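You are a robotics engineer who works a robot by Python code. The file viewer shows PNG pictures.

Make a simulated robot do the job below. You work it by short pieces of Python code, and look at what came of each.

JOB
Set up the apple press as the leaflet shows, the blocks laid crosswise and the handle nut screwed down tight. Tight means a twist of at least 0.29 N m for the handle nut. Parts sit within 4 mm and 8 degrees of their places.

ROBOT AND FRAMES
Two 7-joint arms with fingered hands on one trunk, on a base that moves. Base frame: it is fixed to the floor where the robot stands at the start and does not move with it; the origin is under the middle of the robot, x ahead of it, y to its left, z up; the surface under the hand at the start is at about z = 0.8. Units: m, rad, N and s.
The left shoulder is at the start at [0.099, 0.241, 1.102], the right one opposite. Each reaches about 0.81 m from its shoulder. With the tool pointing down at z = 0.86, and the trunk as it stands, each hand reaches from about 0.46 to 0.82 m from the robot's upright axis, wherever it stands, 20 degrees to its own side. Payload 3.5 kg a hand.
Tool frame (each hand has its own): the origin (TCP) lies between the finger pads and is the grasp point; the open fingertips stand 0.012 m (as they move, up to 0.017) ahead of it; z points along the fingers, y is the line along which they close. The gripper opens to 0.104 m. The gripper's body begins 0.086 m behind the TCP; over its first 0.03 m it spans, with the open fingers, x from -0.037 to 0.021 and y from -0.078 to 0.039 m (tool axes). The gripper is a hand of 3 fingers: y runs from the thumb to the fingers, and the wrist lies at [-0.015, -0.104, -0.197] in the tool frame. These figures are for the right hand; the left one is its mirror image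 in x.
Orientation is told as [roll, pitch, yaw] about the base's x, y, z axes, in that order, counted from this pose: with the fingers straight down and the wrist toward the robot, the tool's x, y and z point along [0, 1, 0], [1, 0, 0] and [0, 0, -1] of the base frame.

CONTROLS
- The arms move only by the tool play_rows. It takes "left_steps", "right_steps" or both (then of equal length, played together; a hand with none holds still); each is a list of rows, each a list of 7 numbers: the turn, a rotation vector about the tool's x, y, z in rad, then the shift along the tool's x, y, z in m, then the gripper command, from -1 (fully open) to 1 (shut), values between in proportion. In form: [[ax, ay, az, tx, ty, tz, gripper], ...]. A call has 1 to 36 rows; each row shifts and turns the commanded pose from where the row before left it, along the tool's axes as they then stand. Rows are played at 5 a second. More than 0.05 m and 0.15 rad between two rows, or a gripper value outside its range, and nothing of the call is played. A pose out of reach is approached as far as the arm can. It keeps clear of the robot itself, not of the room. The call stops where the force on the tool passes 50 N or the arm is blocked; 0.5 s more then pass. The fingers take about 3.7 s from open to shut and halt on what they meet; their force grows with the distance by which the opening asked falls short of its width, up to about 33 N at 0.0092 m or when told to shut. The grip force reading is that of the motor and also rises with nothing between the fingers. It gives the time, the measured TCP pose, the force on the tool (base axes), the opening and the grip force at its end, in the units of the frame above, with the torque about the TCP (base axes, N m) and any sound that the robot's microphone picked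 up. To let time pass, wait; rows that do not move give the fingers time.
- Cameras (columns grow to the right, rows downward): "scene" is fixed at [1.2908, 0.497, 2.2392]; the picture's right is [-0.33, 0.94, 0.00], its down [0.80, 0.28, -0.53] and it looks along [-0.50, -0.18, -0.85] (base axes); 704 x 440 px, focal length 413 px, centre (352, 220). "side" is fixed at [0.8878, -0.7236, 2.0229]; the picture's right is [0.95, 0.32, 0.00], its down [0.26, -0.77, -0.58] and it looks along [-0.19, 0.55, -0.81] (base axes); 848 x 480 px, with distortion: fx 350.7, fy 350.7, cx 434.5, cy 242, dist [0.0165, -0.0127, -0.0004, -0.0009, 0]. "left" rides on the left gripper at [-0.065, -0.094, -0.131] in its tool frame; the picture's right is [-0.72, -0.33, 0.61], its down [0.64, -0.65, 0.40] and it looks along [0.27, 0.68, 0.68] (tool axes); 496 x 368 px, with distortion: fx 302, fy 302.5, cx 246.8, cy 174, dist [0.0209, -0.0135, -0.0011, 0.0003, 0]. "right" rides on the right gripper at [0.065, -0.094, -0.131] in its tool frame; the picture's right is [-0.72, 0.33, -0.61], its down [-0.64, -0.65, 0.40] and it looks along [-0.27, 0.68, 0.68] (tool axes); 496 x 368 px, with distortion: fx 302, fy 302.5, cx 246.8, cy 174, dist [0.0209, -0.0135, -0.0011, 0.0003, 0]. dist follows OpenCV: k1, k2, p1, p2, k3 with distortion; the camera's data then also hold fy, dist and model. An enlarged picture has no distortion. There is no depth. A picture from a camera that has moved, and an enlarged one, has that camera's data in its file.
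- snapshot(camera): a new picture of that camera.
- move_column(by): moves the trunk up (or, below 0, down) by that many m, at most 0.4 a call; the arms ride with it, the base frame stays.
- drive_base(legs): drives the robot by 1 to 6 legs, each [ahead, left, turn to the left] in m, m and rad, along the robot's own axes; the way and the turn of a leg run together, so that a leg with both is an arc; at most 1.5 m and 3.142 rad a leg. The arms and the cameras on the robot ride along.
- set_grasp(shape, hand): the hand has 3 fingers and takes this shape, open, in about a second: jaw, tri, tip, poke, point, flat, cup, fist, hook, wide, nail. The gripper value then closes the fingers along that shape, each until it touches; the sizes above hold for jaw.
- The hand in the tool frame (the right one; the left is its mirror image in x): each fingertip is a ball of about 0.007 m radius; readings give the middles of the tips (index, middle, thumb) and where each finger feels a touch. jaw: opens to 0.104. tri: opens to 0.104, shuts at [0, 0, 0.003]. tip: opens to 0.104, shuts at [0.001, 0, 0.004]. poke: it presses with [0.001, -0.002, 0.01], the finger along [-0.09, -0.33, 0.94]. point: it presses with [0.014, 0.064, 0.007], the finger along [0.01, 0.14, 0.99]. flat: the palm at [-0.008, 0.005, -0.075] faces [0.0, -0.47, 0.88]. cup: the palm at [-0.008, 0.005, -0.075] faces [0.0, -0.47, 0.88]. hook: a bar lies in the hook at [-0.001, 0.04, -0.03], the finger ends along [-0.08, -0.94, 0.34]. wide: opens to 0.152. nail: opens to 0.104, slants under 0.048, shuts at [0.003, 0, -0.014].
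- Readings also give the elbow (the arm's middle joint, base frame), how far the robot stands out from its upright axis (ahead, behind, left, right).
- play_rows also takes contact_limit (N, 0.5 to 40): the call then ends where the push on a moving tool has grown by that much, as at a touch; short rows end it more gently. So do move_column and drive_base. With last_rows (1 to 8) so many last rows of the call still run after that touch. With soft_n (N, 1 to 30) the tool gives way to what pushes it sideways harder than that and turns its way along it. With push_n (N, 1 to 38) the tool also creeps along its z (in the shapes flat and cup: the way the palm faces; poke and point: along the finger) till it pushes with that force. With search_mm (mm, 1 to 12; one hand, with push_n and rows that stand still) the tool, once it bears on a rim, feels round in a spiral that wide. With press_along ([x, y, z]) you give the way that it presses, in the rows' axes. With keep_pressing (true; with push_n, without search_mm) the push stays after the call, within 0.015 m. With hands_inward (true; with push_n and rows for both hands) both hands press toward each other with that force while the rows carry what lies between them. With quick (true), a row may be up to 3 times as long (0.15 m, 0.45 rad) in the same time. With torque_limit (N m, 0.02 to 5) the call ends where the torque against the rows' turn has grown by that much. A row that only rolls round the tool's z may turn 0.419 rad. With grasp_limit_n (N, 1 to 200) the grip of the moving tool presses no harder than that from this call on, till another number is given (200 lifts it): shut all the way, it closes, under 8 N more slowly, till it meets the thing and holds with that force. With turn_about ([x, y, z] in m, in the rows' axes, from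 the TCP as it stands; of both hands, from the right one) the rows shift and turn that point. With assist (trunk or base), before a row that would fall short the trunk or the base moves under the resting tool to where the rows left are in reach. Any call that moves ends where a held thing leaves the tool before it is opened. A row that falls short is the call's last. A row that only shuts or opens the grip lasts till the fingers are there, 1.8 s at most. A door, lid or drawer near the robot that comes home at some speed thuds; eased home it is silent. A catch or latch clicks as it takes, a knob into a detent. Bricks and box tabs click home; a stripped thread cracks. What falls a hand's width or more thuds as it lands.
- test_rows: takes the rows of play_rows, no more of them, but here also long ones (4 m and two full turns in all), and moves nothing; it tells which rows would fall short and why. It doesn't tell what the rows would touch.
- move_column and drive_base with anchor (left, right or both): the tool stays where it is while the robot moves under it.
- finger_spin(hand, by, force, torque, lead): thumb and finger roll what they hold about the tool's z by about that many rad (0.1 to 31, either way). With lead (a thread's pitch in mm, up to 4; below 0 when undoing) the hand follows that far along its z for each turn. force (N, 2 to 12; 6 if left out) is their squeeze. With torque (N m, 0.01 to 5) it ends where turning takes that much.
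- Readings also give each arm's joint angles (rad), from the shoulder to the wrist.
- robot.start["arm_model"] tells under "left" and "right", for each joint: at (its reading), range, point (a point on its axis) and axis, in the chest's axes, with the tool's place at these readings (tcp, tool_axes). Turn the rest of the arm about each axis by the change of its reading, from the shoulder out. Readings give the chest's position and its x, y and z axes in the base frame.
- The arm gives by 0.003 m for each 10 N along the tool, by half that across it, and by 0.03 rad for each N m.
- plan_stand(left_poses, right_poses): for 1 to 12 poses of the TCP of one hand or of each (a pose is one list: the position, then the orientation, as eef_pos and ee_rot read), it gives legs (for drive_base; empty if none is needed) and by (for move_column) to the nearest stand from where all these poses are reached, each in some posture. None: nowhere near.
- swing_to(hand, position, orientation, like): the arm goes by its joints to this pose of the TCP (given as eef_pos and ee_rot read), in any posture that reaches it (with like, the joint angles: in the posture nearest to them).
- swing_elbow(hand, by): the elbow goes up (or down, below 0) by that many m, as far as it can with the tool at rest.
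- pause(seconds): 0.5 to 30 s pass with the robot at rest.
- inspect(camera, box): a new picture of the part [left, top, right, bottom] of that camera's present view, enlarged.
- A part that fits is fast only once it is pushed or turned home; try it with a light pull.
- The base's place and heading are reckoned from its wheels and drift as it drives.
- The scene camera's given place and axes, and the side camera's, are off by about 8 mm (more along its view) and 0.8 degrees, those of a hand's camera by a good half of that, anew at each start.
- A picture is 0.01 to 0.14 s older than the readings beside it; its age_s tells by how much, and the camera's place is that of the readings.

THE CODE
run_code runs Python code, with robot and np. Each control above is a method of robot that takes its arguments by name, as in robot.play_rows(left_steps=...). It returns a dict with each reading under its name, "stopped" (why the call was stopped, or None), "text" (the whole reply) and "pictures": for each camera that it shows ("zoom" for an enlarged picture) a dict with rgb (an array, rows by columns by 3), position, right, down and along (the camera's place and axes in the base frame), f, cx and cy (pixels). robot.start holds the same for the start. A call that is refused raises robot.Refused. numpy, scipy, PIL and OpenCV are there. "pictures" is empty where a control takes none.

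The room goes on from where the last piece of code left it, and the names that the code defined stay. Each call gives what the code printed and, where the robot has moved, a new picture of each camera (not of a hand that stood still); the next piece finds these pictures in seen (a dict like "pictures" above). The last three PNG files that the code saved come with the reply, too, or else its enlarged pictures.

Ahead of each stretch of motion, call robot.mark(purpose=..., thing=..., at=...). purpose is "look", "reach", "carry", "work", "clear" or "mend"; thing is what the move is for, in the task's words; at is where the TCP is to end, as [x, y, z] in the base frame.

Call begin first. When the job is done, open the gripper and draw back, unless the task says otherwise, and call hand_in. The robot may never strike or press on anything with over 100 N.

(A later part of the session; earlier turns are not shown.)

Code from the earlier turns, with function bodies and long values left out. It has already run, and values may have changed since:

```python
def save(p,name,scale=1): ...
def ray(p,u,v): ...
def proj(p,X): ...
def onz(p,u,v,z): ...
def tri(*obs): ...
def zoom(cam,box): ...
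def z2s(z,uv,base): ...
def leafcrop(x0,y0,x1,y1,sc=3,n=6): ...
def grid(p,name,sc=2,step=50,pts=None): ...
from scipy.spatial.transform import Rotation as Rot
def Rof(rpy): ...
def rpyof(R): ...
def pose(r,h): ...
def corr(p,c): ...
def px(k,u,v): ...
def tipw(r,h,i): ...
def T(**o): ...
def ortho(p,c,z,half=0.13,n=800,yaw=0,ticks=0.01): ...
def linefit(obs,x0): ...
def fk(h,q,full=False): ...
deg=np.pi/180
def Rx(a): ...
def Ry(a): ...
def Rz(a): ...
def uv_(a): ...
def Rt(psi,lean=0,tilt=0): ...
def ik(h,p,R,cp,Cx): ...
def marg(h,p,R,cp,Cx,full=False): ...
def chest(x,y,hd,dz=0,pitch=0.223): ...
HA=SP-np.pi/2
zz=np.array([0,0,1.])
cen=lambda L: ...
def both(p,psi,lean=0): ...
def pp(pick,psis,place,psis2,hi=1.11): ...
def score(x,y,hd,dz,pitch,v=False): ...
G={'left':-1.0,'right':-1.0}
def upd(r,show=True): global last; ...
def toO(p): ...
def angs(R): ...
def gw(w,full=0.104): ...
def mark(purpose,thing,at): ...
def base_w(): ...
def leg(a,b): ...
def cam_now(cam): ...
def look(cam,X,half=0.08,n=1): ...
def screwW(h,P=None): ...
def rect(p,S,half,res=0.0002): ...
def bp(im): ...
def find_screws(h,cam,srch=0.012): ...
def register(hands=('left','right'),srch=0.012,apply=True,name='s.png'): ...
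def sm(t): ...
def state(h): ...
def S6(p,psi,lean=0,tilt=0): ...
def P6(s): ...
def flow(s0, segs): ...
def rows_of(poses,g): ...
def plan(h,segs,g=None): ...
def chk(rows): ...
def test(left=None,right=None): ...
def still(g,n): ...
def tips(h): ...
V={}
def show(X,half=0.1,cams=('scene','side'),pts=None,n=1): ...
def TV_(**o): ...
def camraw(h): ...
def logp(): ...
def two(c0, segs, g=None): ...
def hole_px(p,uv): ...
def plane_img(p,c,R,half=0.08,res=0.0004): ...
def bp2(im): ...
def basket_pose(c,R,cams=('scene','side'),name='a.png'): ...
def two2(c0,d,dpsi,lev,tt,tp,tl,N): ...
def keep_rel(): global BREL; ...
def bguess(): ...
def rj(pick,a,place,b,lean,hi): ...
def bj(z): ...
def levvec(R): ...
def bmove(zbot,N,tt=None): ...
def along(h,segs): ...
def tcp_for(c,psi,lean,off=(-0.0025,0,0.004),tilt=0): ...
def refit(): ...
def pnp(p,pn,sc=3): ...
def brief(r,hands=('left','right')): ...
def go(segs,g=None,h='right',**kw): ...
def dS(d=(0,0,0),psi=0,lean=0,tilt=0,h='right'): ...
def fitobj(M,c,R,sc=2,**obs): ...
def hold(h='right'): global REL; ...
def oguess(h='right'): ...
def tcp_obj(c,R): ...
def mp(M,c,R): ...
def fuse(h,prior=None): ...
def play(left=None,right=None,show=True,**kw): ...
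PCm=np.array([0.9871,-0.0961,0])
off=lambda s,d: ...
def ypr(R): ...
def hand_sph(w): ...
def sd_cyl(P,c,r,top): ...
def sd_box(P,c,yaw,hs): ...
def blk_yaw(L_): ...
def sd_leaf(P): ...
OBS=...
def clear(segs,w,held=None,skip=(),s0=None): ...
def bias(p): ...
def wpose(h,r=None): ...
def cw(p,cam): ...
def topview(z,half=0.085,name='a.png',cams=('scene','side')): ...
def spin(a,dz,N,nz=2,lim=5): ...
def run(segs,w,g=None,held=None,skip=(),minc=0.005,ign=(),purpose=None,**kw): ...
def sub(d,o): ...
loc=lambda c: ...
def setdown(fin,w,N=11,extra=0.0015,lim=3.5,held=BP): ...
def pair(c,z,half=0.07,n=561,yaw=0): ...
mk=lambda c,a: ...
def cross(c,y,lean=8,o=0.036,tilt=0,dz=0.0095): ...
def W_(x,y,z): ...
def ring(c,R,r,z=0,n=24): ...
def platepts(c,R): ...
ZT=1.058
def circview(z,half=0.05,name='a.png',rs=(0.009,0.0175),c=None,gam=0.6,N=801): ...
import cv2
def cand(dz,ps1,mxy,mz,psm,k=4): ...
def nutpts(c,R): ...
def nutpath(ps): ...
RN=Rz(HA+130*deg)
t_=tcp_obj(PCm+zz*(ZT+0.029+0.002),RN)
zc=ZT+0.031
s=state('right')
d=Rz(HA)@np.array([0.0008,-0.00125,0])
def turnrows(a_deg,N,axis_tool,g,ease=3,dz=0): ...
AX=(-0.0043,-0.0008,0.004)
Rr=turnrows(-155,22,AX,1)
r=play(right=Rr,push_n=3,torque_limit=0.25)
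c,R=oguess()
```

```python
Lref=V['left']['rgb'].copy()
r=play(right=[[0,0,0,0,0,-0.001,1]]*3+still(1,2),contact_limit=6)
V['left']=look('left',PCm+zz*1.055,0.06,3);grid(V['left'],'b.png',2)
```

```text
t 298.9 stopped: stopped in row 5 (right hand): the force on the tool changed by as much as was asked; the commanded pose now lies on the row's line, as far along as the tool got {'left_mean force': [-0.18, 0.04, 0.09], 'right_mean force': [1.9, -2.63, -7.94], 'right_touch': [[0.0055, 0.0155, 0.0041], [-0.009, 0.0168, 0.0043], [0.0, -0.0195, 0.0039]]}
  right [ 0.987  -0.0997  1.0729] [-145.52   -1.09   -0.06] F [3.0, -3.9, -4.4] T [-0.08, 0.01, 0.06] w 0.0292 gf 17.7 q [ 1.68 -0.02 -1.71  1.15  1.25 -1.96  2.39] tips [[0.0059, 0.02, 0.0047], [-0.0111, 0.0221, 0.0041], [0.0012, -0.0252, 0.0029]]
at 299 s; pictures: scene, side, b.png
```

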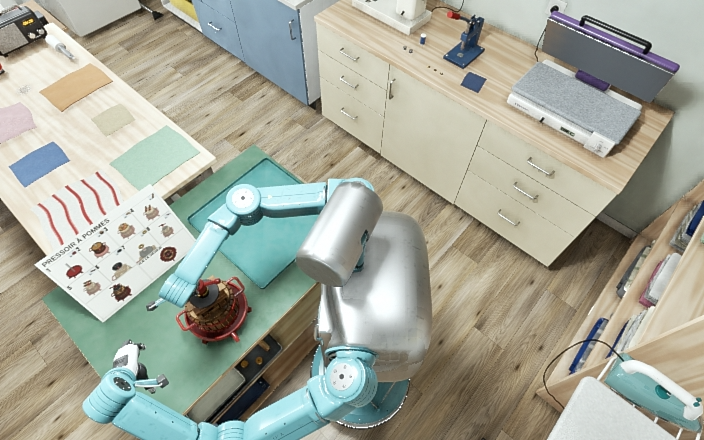

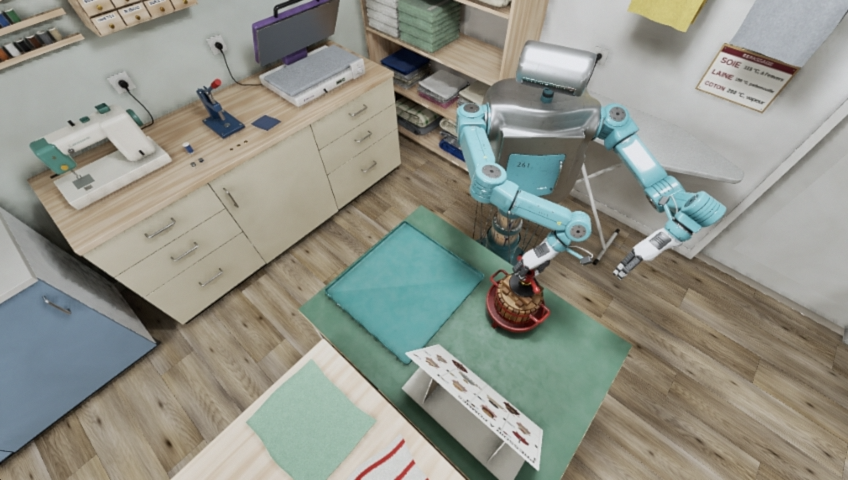

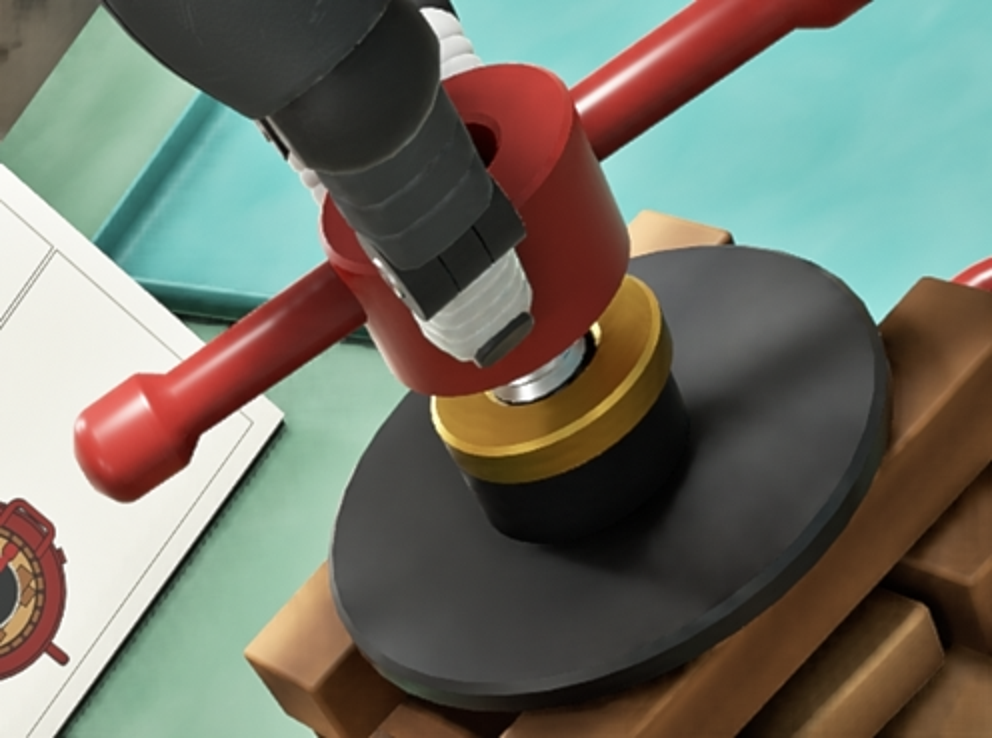

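```python
ZN=1.0775;TIP=np.array([0.014,0.063,0.0]);PSI,TIL=-45,10
def crankS(a,z,rad=0.042): return S6(tcp_for(PCm+np.array([rad*np.cos(a*deg),rad*np.sin(a*deg),z]),PSI,0,TIP,tilt=TIL),PSI,0,TIL)
hK=crankS(-10,ZN+0.03)
mark('clear','handle nut',hK[:3])
r=play(right=still(gw(0.054),1))
s=state('right');up=s.copy();up[2]=hK[2]
OBS['nutsweep']=lambda P:sd_cyl(P,PCm,0.02,ZN)
aN=-54.7
OBS['arms']=lambda P:sd_box(P,PCm+zz*(ZN-0.009),aN*deg,np.array([0.07,0.009,0.009]))
if r['right_grip_width']>0.048:
    r=run([(up,0,5),(hK,2,20)],0.054,purpose=('reach','handle nut',hK[:3]))
    if r:
        r=robot.set_grasp(shape='point',hand='right');upd(r,False);G['right']=-1.0;fuse('right');fuse('left');print(r['t'],r['right_fingertips'],state('right'))
```

```text
t 300.4 stopped: None {'left_mean force': [0.07, 0.12, -0.14], 'right_mean force': [0.77, -0.84, -1.15]}
  right [ 0.9862 -0.0993  1.0735] [-145.52   -1.09    0.  ] F [-0.6, -1.0, 0.1] T [0.0, 0.0, 0.0] w 0.054 gf 0.0 q [ 1.68 -0.02 -1.71  1.15  1.25 -1.96  2.39] tips [[0.006, 0.0345, 0.0034], [-0.0111, 0.0348, 0.0045], [0.0001, -0.0351, 0.0034]]
{'hand-spindle': (19.2, 0.0), 'hand-nutsweep': (4.0, 0.0), 'hand-arms': (14.9, 0.0)}
margin 0.3 (20, np.float64(0.146), np.float64(0.0133))
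NOT RUN {'hand-nutsweep': np.float64(0.004029317973703952)}
at 300 s; pictures: scene, right, side
```

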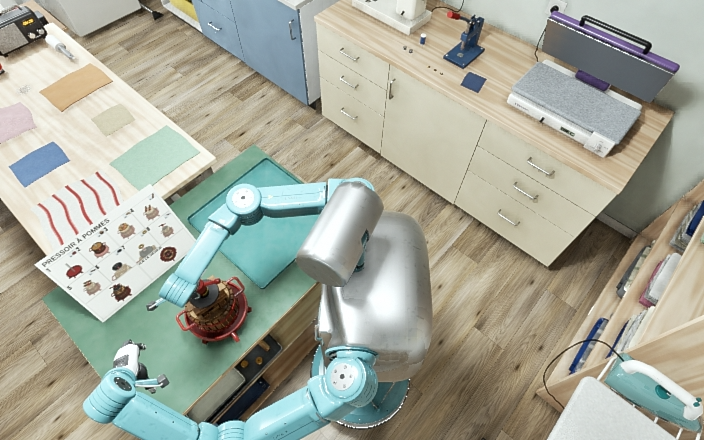

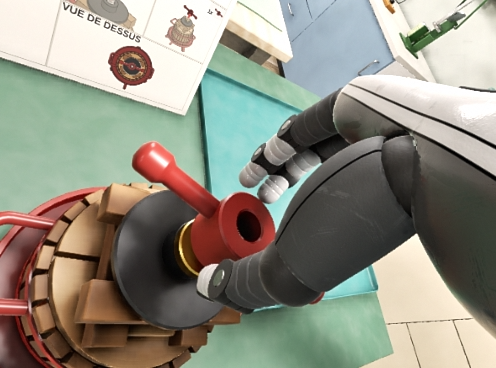

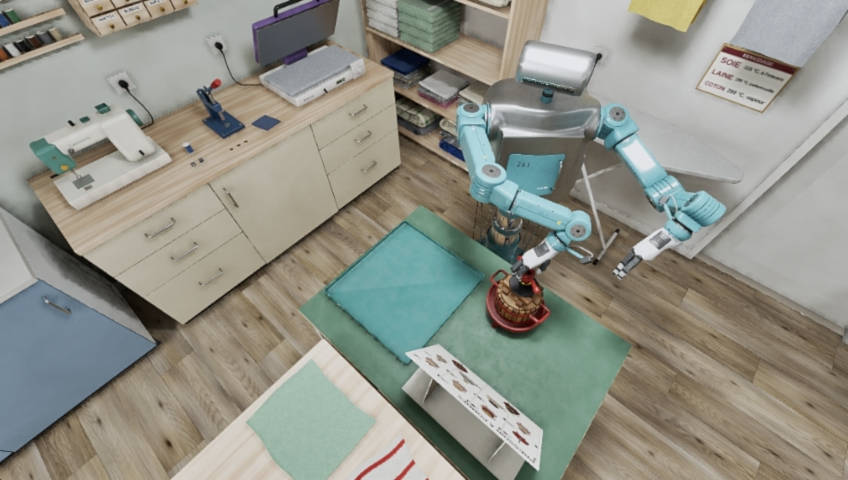

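```python
r=run([(up,0,5),(hK,2,20)],0.054,minc=0.003,purpose=('reach','handle nut',hK[:3]))
if r:
    r=robot.set_grasp(shape='point',hand='right');upd(r,False);G['right']=-1.0;fuse('right');fuse('left');print(r['t'],r['right_fingertips'],state('right'))
```

```text
{'hand-spindle': (19.2, 0.0), 'hand-nutsweep': (4.0, 0.0), 'hand-arms': (14.9, 0.0)}
margin 0.3 (20, np.float64(0.146), np.float64(0.0133))
t 304.7 stopped: None {}
  right [ 0.9747 -0.0705  1.1183] [-44.85   0.     9.74] F [0.0, -0.1, 0.3] T [-0.04, -0.04, 0.0] w 0.054 gf 0.1 q [ 1.84  0.5  -1.71  1.76  1.38 -1.17  0.86] tips [[0.006, 0.0345, 0.0034], [-0.0111, 0.0348, 0.0045], [0.0001, -0.0351, 0.0034]]
306.3 [[0.014, 0.0666, -0.002], [-0.0102, -0.0082, -0.0523], [0.0181, 0.033, -0.0266]] [ 0.9746 -0.0705  1.1183 -0.7846 -0.001   0.17  ]
at 306 s; pictures: scene, right, side
```

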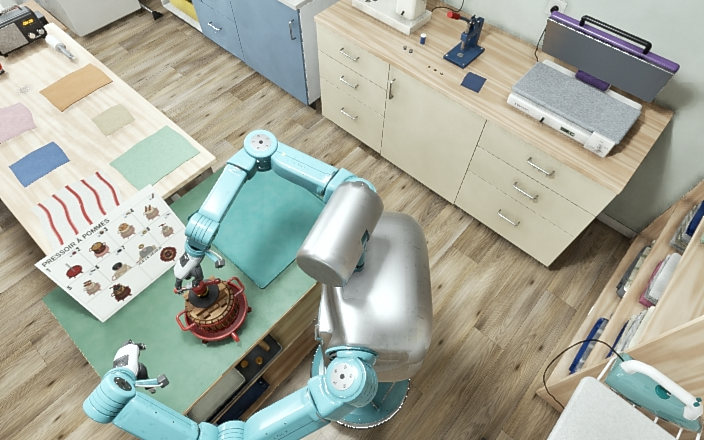

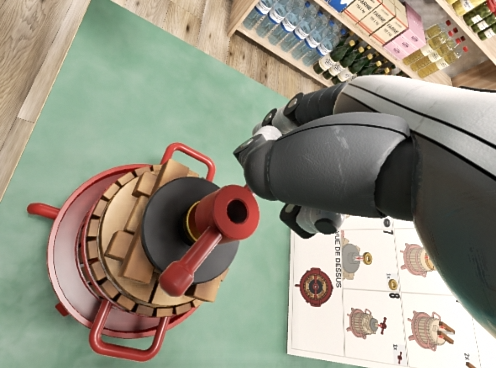

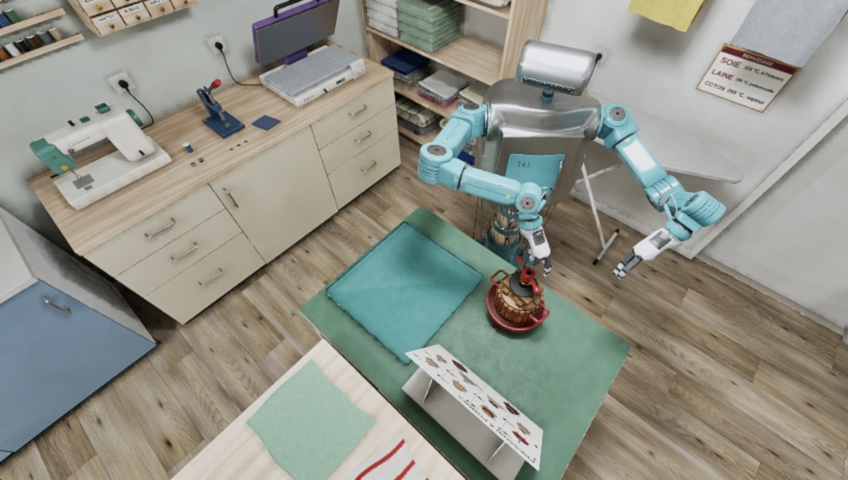

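```python
circview(ZN,half=0.08,rs=(0.0088,0.0198))
p,R=wpose('right')
V['left']=look('left',PCm+zz*1.07,0.08,3);grid(V['left'],'b.png',2,pts=[p+R@TIP])
V['side']=look('side',PCm+zz*1.1,0.08,3);grid(V['side'],'c.png',2,pts=[p+R@TIP])
print(robot.test_rows(right_steps=still(-1,1))['text'])
register(('right',),apply=False,name=None)
```

```text
every row is in reach
right fingertips at the last pose, as now bent (base frame): [[1.026, -0.116, 1.108], [0.963, -0.087, 1.17], [1.008, -0.093, 1.138]]
right {'side': 2} seen minus reckoned (mm) [ 0.1 -0.2  0.3]
at 306 s; pictures: scene, side, a.png, b.png, c.png
```

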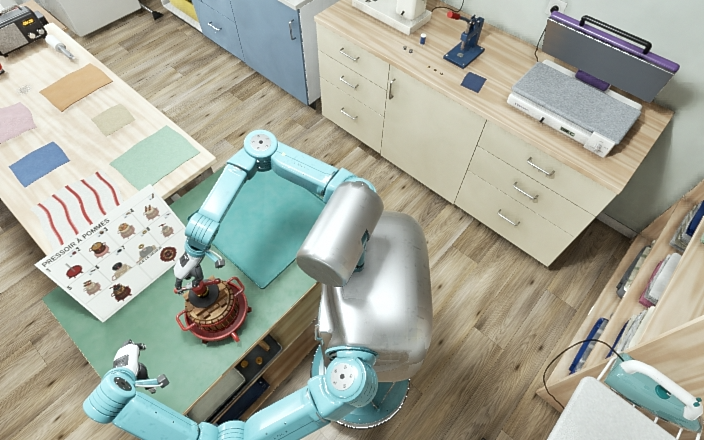

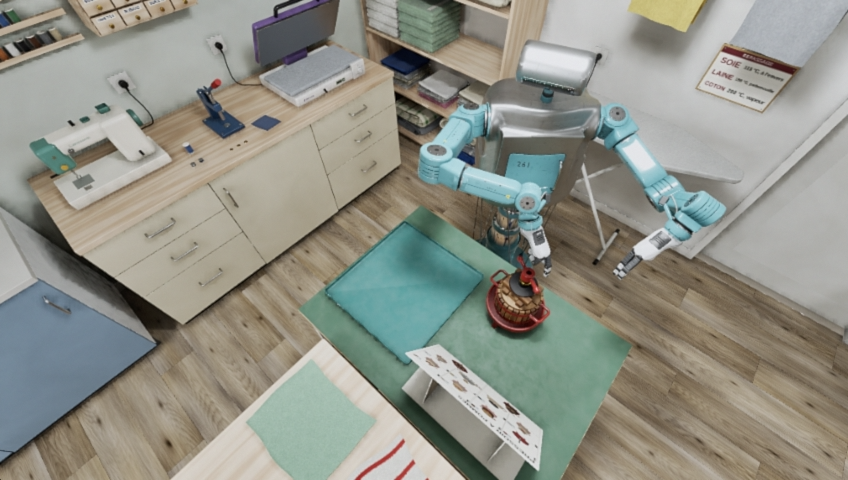

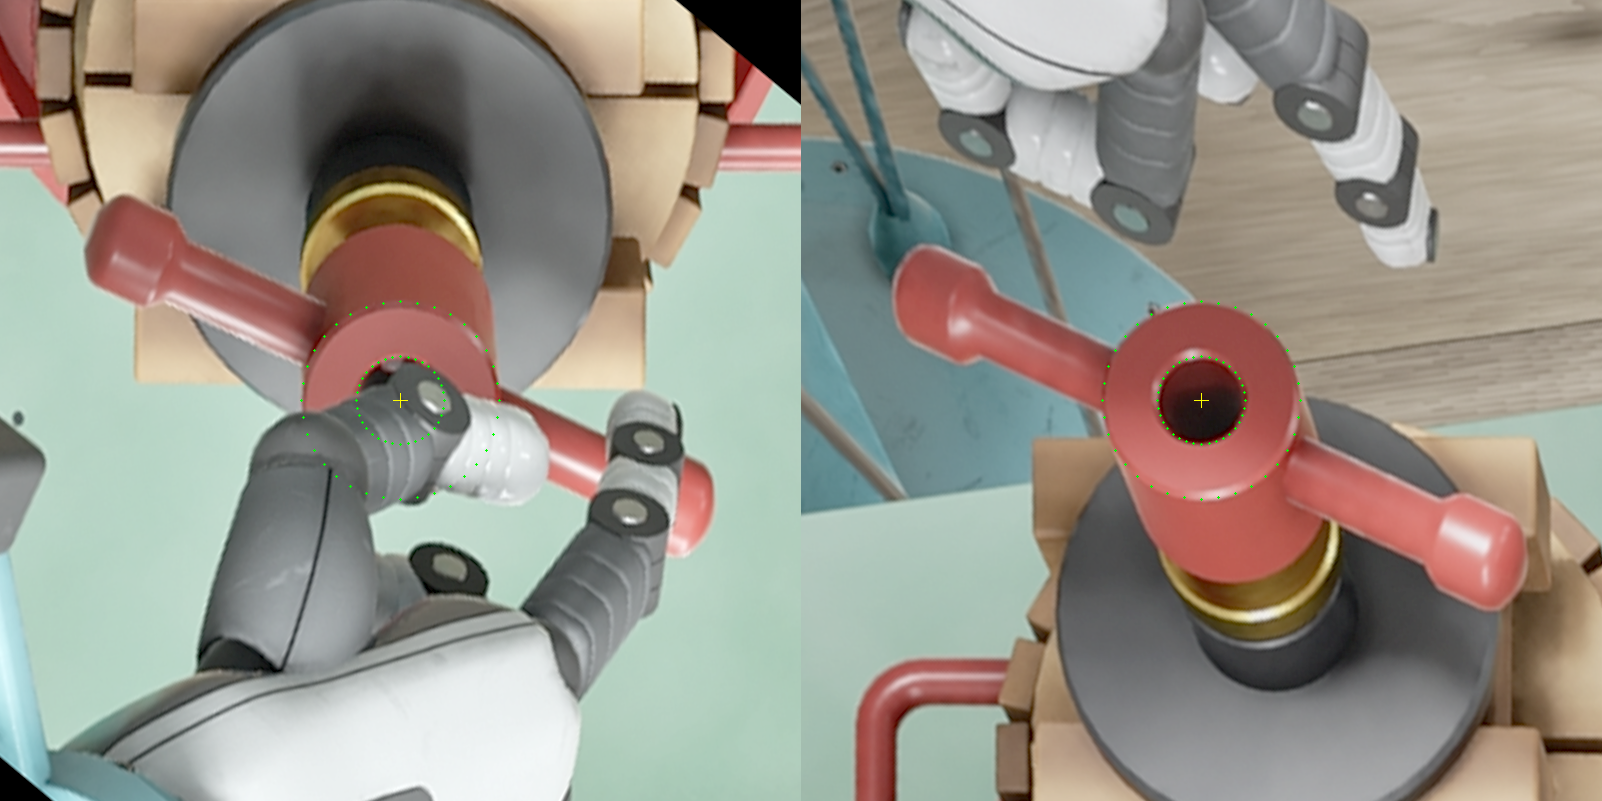

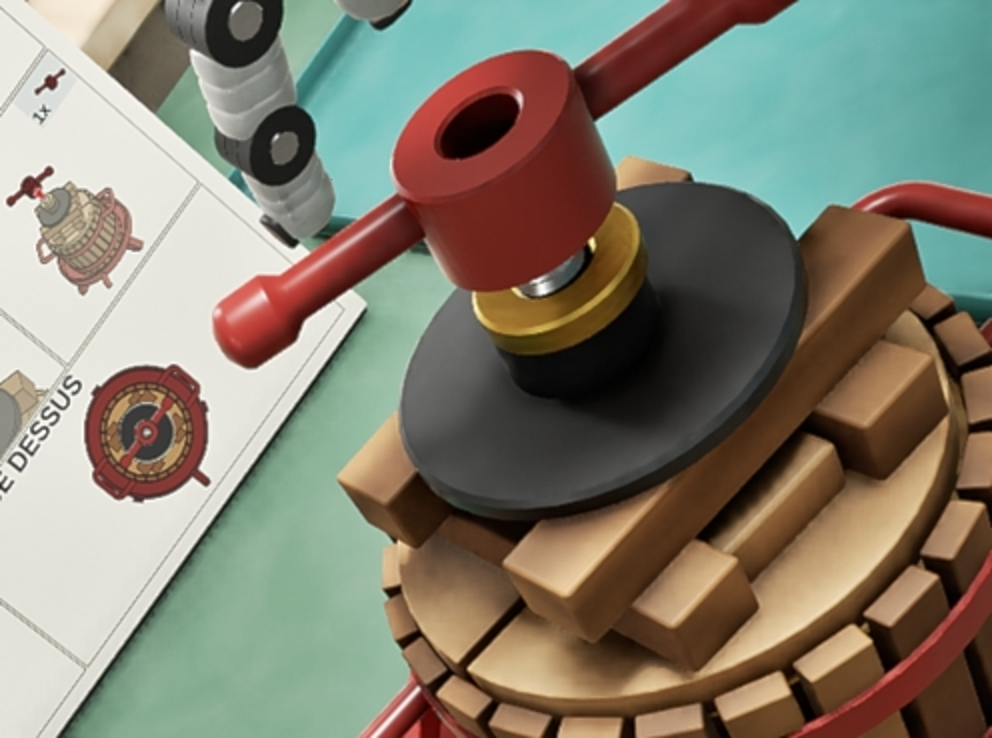

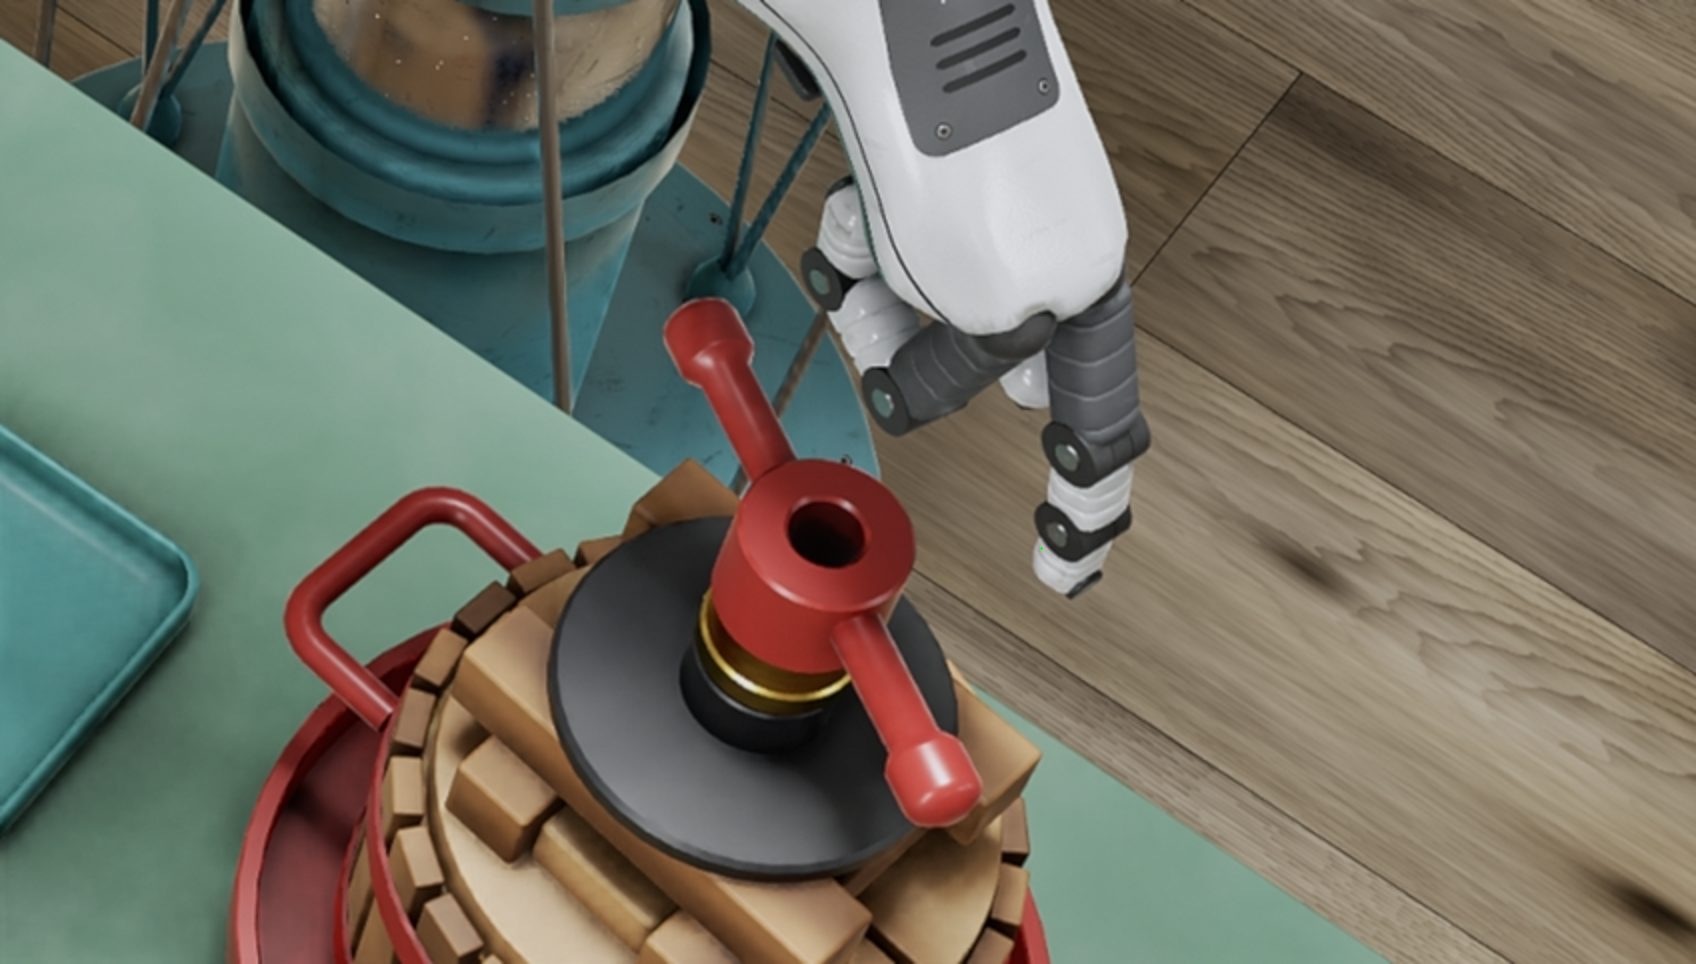

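```python
TIP=np.array([0.0145,0.068,-0.002]);RC=0.041
def crank(a0,a1,z0,z1,N,pre=0,ease=2.5):
    s0=state('right');M=N-pre
    w=np.array([min(1,(k+.5)/ease,(M-k-.5)/ease) for k in range(M)]);f=np.r_[np.zeros(pre+1),np.cumsum(w)/w.sum()]
    e=s0-crankS(a0,z0,RC);nb=max(pre+2,4)
    return rows_of([P6(crankS(a0+(a1-a0)*x,z0+(z1-z0)*x,RC)+e*(1-sm(k/nb))) for k,x in enumerate(f)],-1)
LAG=19.5
aF=-10-640
Rr=crank(-10,aF,ZN-0.013,ZN-0.013-0.004*(-(aF-LAG)+aN)/360,36,pre=4);print(chk(Rr))
t=robot.test_rows(right_steps=Rr)['text'];print(t)
if 'every row' in t:
    mark('work','handle nut',crankS(aF,ZN-0.02)[:3]);r=play(right=Rr)
    zn=ZN-0.004*(aN-(aF-LAG))/360;print(zn,(aF-LAG-HA/deg)%180)
    circview(zn,half=0.08,rs=(0.0088,0.0198));V['left']=look('left',PCm+zz*1.055,0.06,3);grid(V['left'],'b.png',2)
```

```text
(36, np.float64(0.001), np.float64(0.0154))
every row is in reach
right fingertips at the last pose, as now bent (base frame): [[0.994, -0.066, 1.057], [0.931, -0.037, 1.119], [0.977, -0.043, 1.088]]
t 314.0 stopped: None {'right_touch': [[0.0192, 0.0681, -0.0032], None, None]}
  right [ 0.9431 -0.0196  1.0685] [-44.89   0.23  10.31] F [-1.0, 1.2, -0.3] T [0.06, 0.07, 0.01] w 0.0001 gf 0.0 q [ 1.78  0.61 -1.77  2.04  1.22 -1.16  1.07] tips [[0.014, 0.0623, 0.0008], [-0.0097, -0.007, -0.0565], [0.0183, 0.0311, -0.0274]]
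1.070668888888889 80.20000000000005
at 314 s; pictures: scene, right, side, a.png, b.png
```

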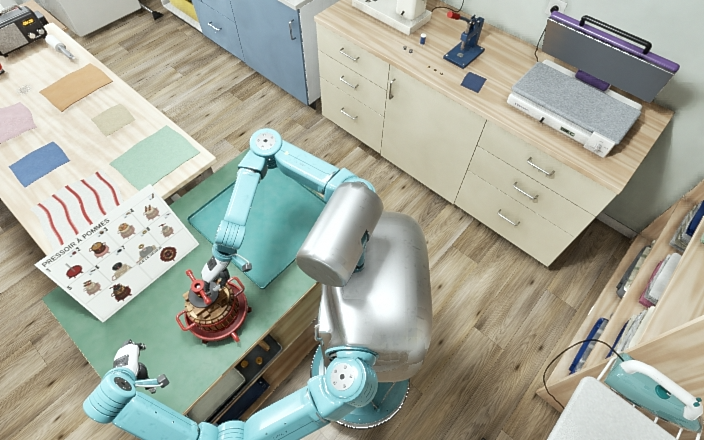

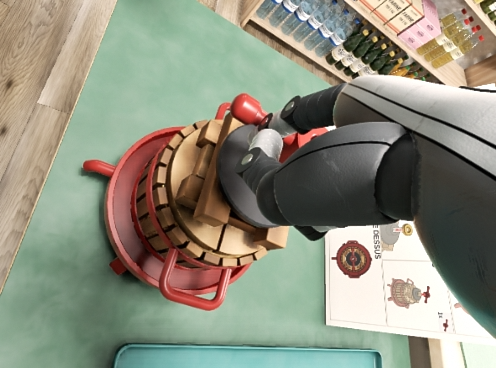

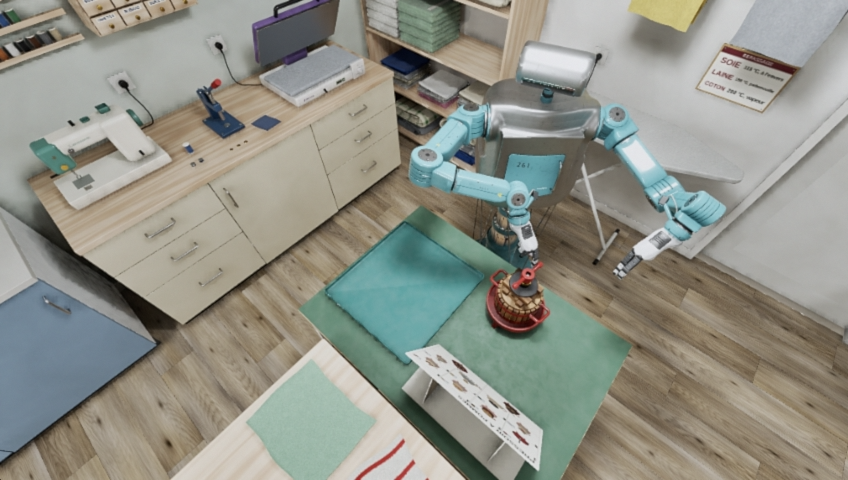

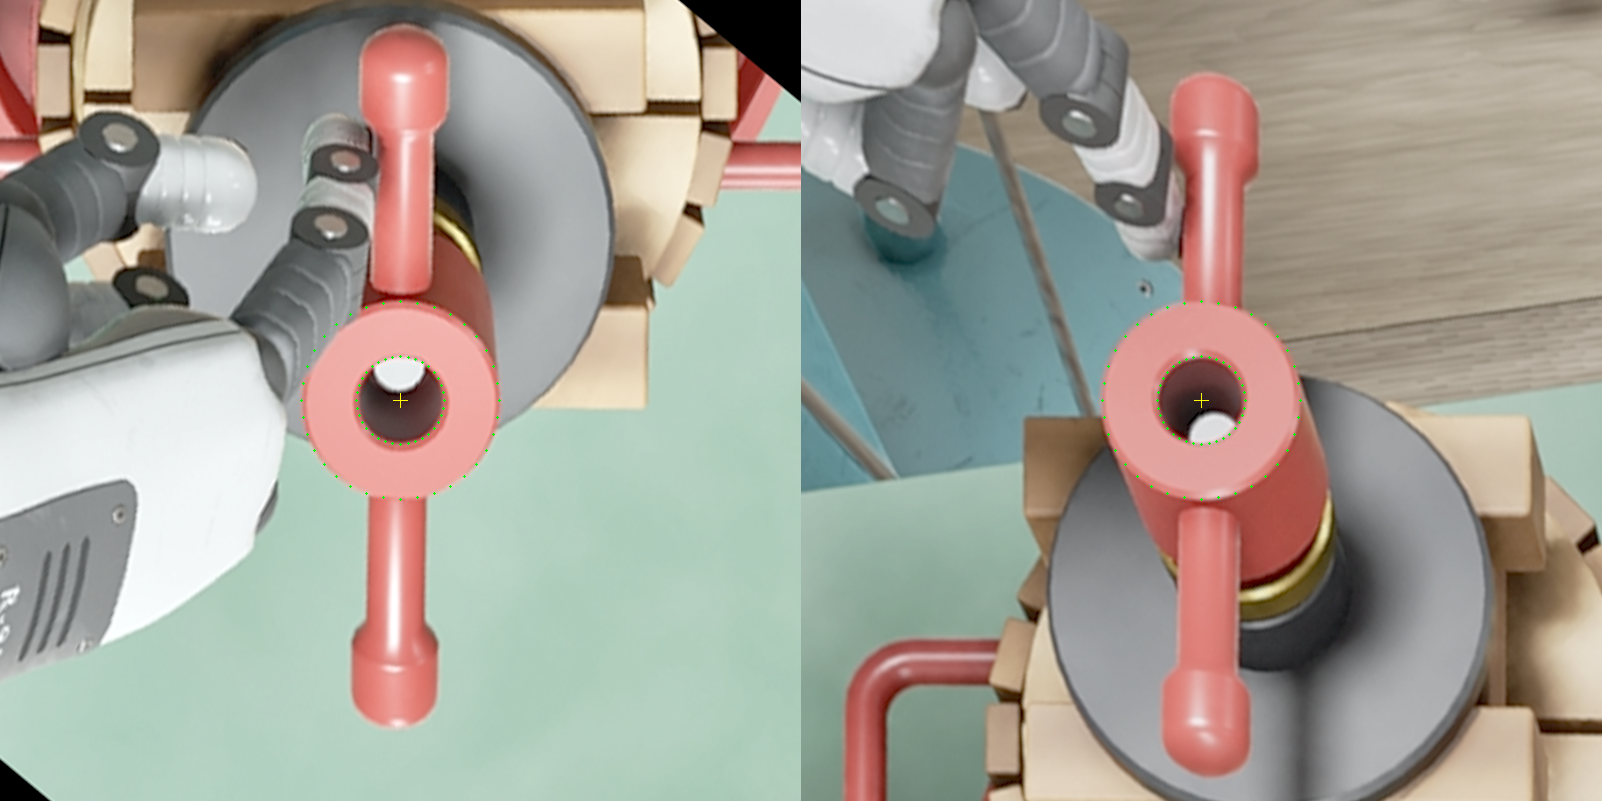

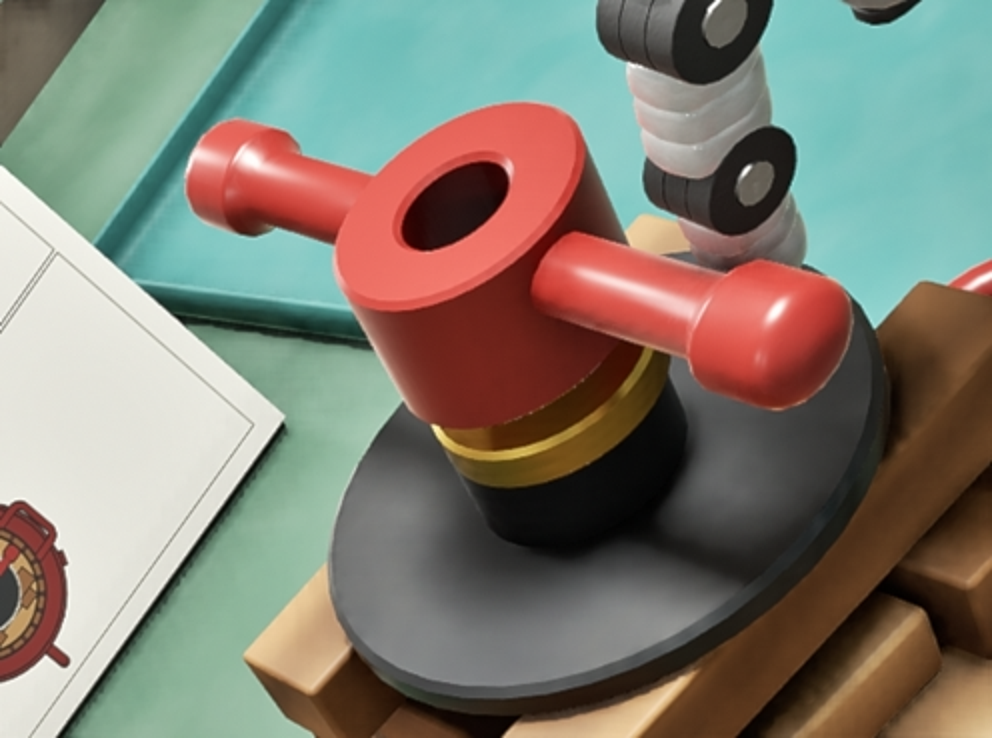

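```python
ZN=1.0708
V['left']=look('left',PCm+zz*1.045,0.03,4);b=V['left']
u=(b['position']-PCm)[:2];u=np.r_[u/np.linalg.norm(u),0];v=np.cross(zz,u)
# unwrap the cylinder of radius r as seen by a camera
def unwrap(b,r_,z0=1.015,z1=1.075,n=900,span=75):
    d=(b['position']-PCm)[:2];a0=np.arctan2(d[1],d[0]);A,Z=np.meshgrid(a0+np.linspace(-span,span,500)*deg,np.linspace(z1,z0,n+1))
    P=PCm+np.c_[r_*np.cos(A).ravel(),r_*np.sin(A).ravel(),Z.ravel()];uv=proj(b,P).astype(np.float32)
    im=cv2.remap(b['rgb'],uv[:,0].reshape(A.shape),uv[:,1].reshape(A.shape),cv2.INTER_CUBIC);im=(255*(im/255.)**0.7).astype(np.uint8)
    for z in np.arange(z0,z1,0.005):
        y=int(round((z1-z)/(z1-z0)*n));cv2.line(im,(235,y),(265,y),(0,255,0),1);cv2.putText(im,'%.3f'%z,(270,y+4),0,0.4,(255,255,255))
    return im
def unw(name='a.png'): save(np.hstack([unwrap(look(k,PCm+zz*1.045,0.033,4),0.0195) for k in('left','scene','side')]),name)
unw()
```

```text
at 314 s; pictures: a.png
```

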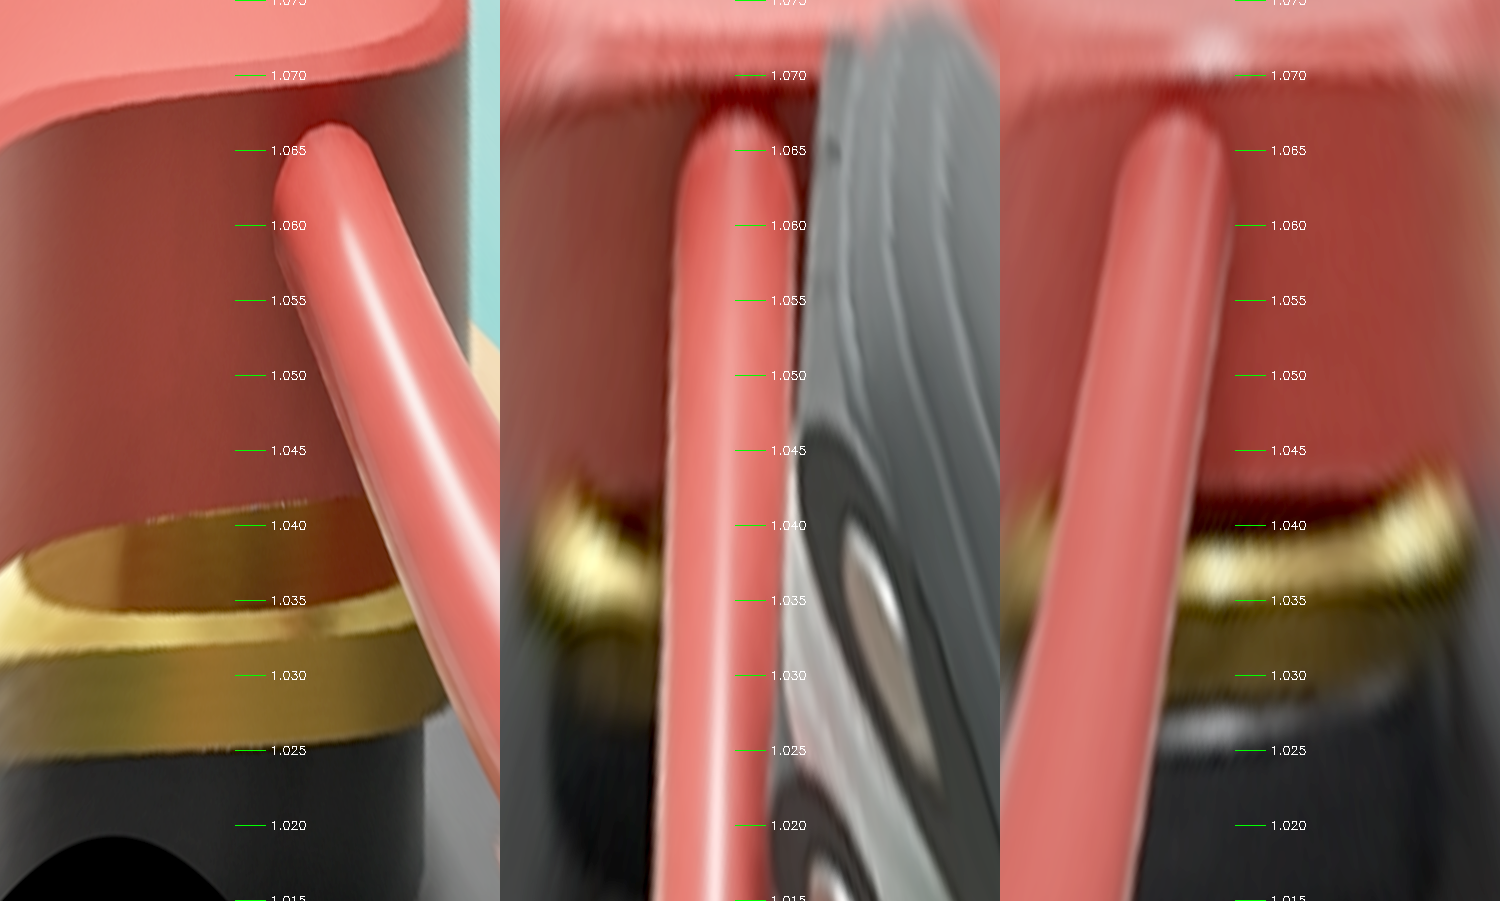

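```python
TIP=np.array([0.0142,0.0645,0.0])
p,R=wpose('right');tp=p+R@TIP-PCm;a0=np.arctan2(tp[1],tp[0])/deg;print(a0,np.hypot(*tp[:2]),tp[2])
aF=a0-635;zn=ZN-0.004*635/360
Rr=crank(a0,aF,ZN-0.013,zn-0.013,33,pre=0,ease=3);print(chk(Rr))
t=robot.test_rows(right_steps=Rr)['text'];print(t)
if 'every row' in t:
    mark('work','handle nut',crankS(aF,zn-0.013)[:3]);r=play(right=Rr);ZN=zn
    circview(zn,half=0.08,rs=(0.0088,0.0198));V['left']=look('left',PCm+zz*1.055,0.06,3);grid(V['left'],'b.png',2);unw('c.png')
```

```text
75.30378017323896 0.04320857364055402 1.0570235358849467
(33, np.float64(0.002), np.float64(0.0153))
every row is in reach
right fingertips at the last pose, as now bent (base frame): [[0.94, -0.09, 1.05], [0.883, -0.065, 1.118], [0.925, -0.068, 1.082]]
t 321.2 stopped: None {'right_touch': [[0.0189, 0.0588, -0.0011], None, None]}
  right [ 0.8947 -0.0472  1.063 ] [-45.18  -0.06   9.85] F [-1.4, -1.0, -0.5] T [0.01, 0.05, -0.09] w 0.0958 gf 0.1 q [ 1.74  0.78 -1.76  2.06  1.2  -1.13  0.93] tips [[0.0131, 0.0595, 0.0009], [-0.0097, -0.007, -0.0565], [0.0183, 0.0311, -0.0274]]
at 321 s; pictures: scene, right, side, a.png, b.png, c.png
```

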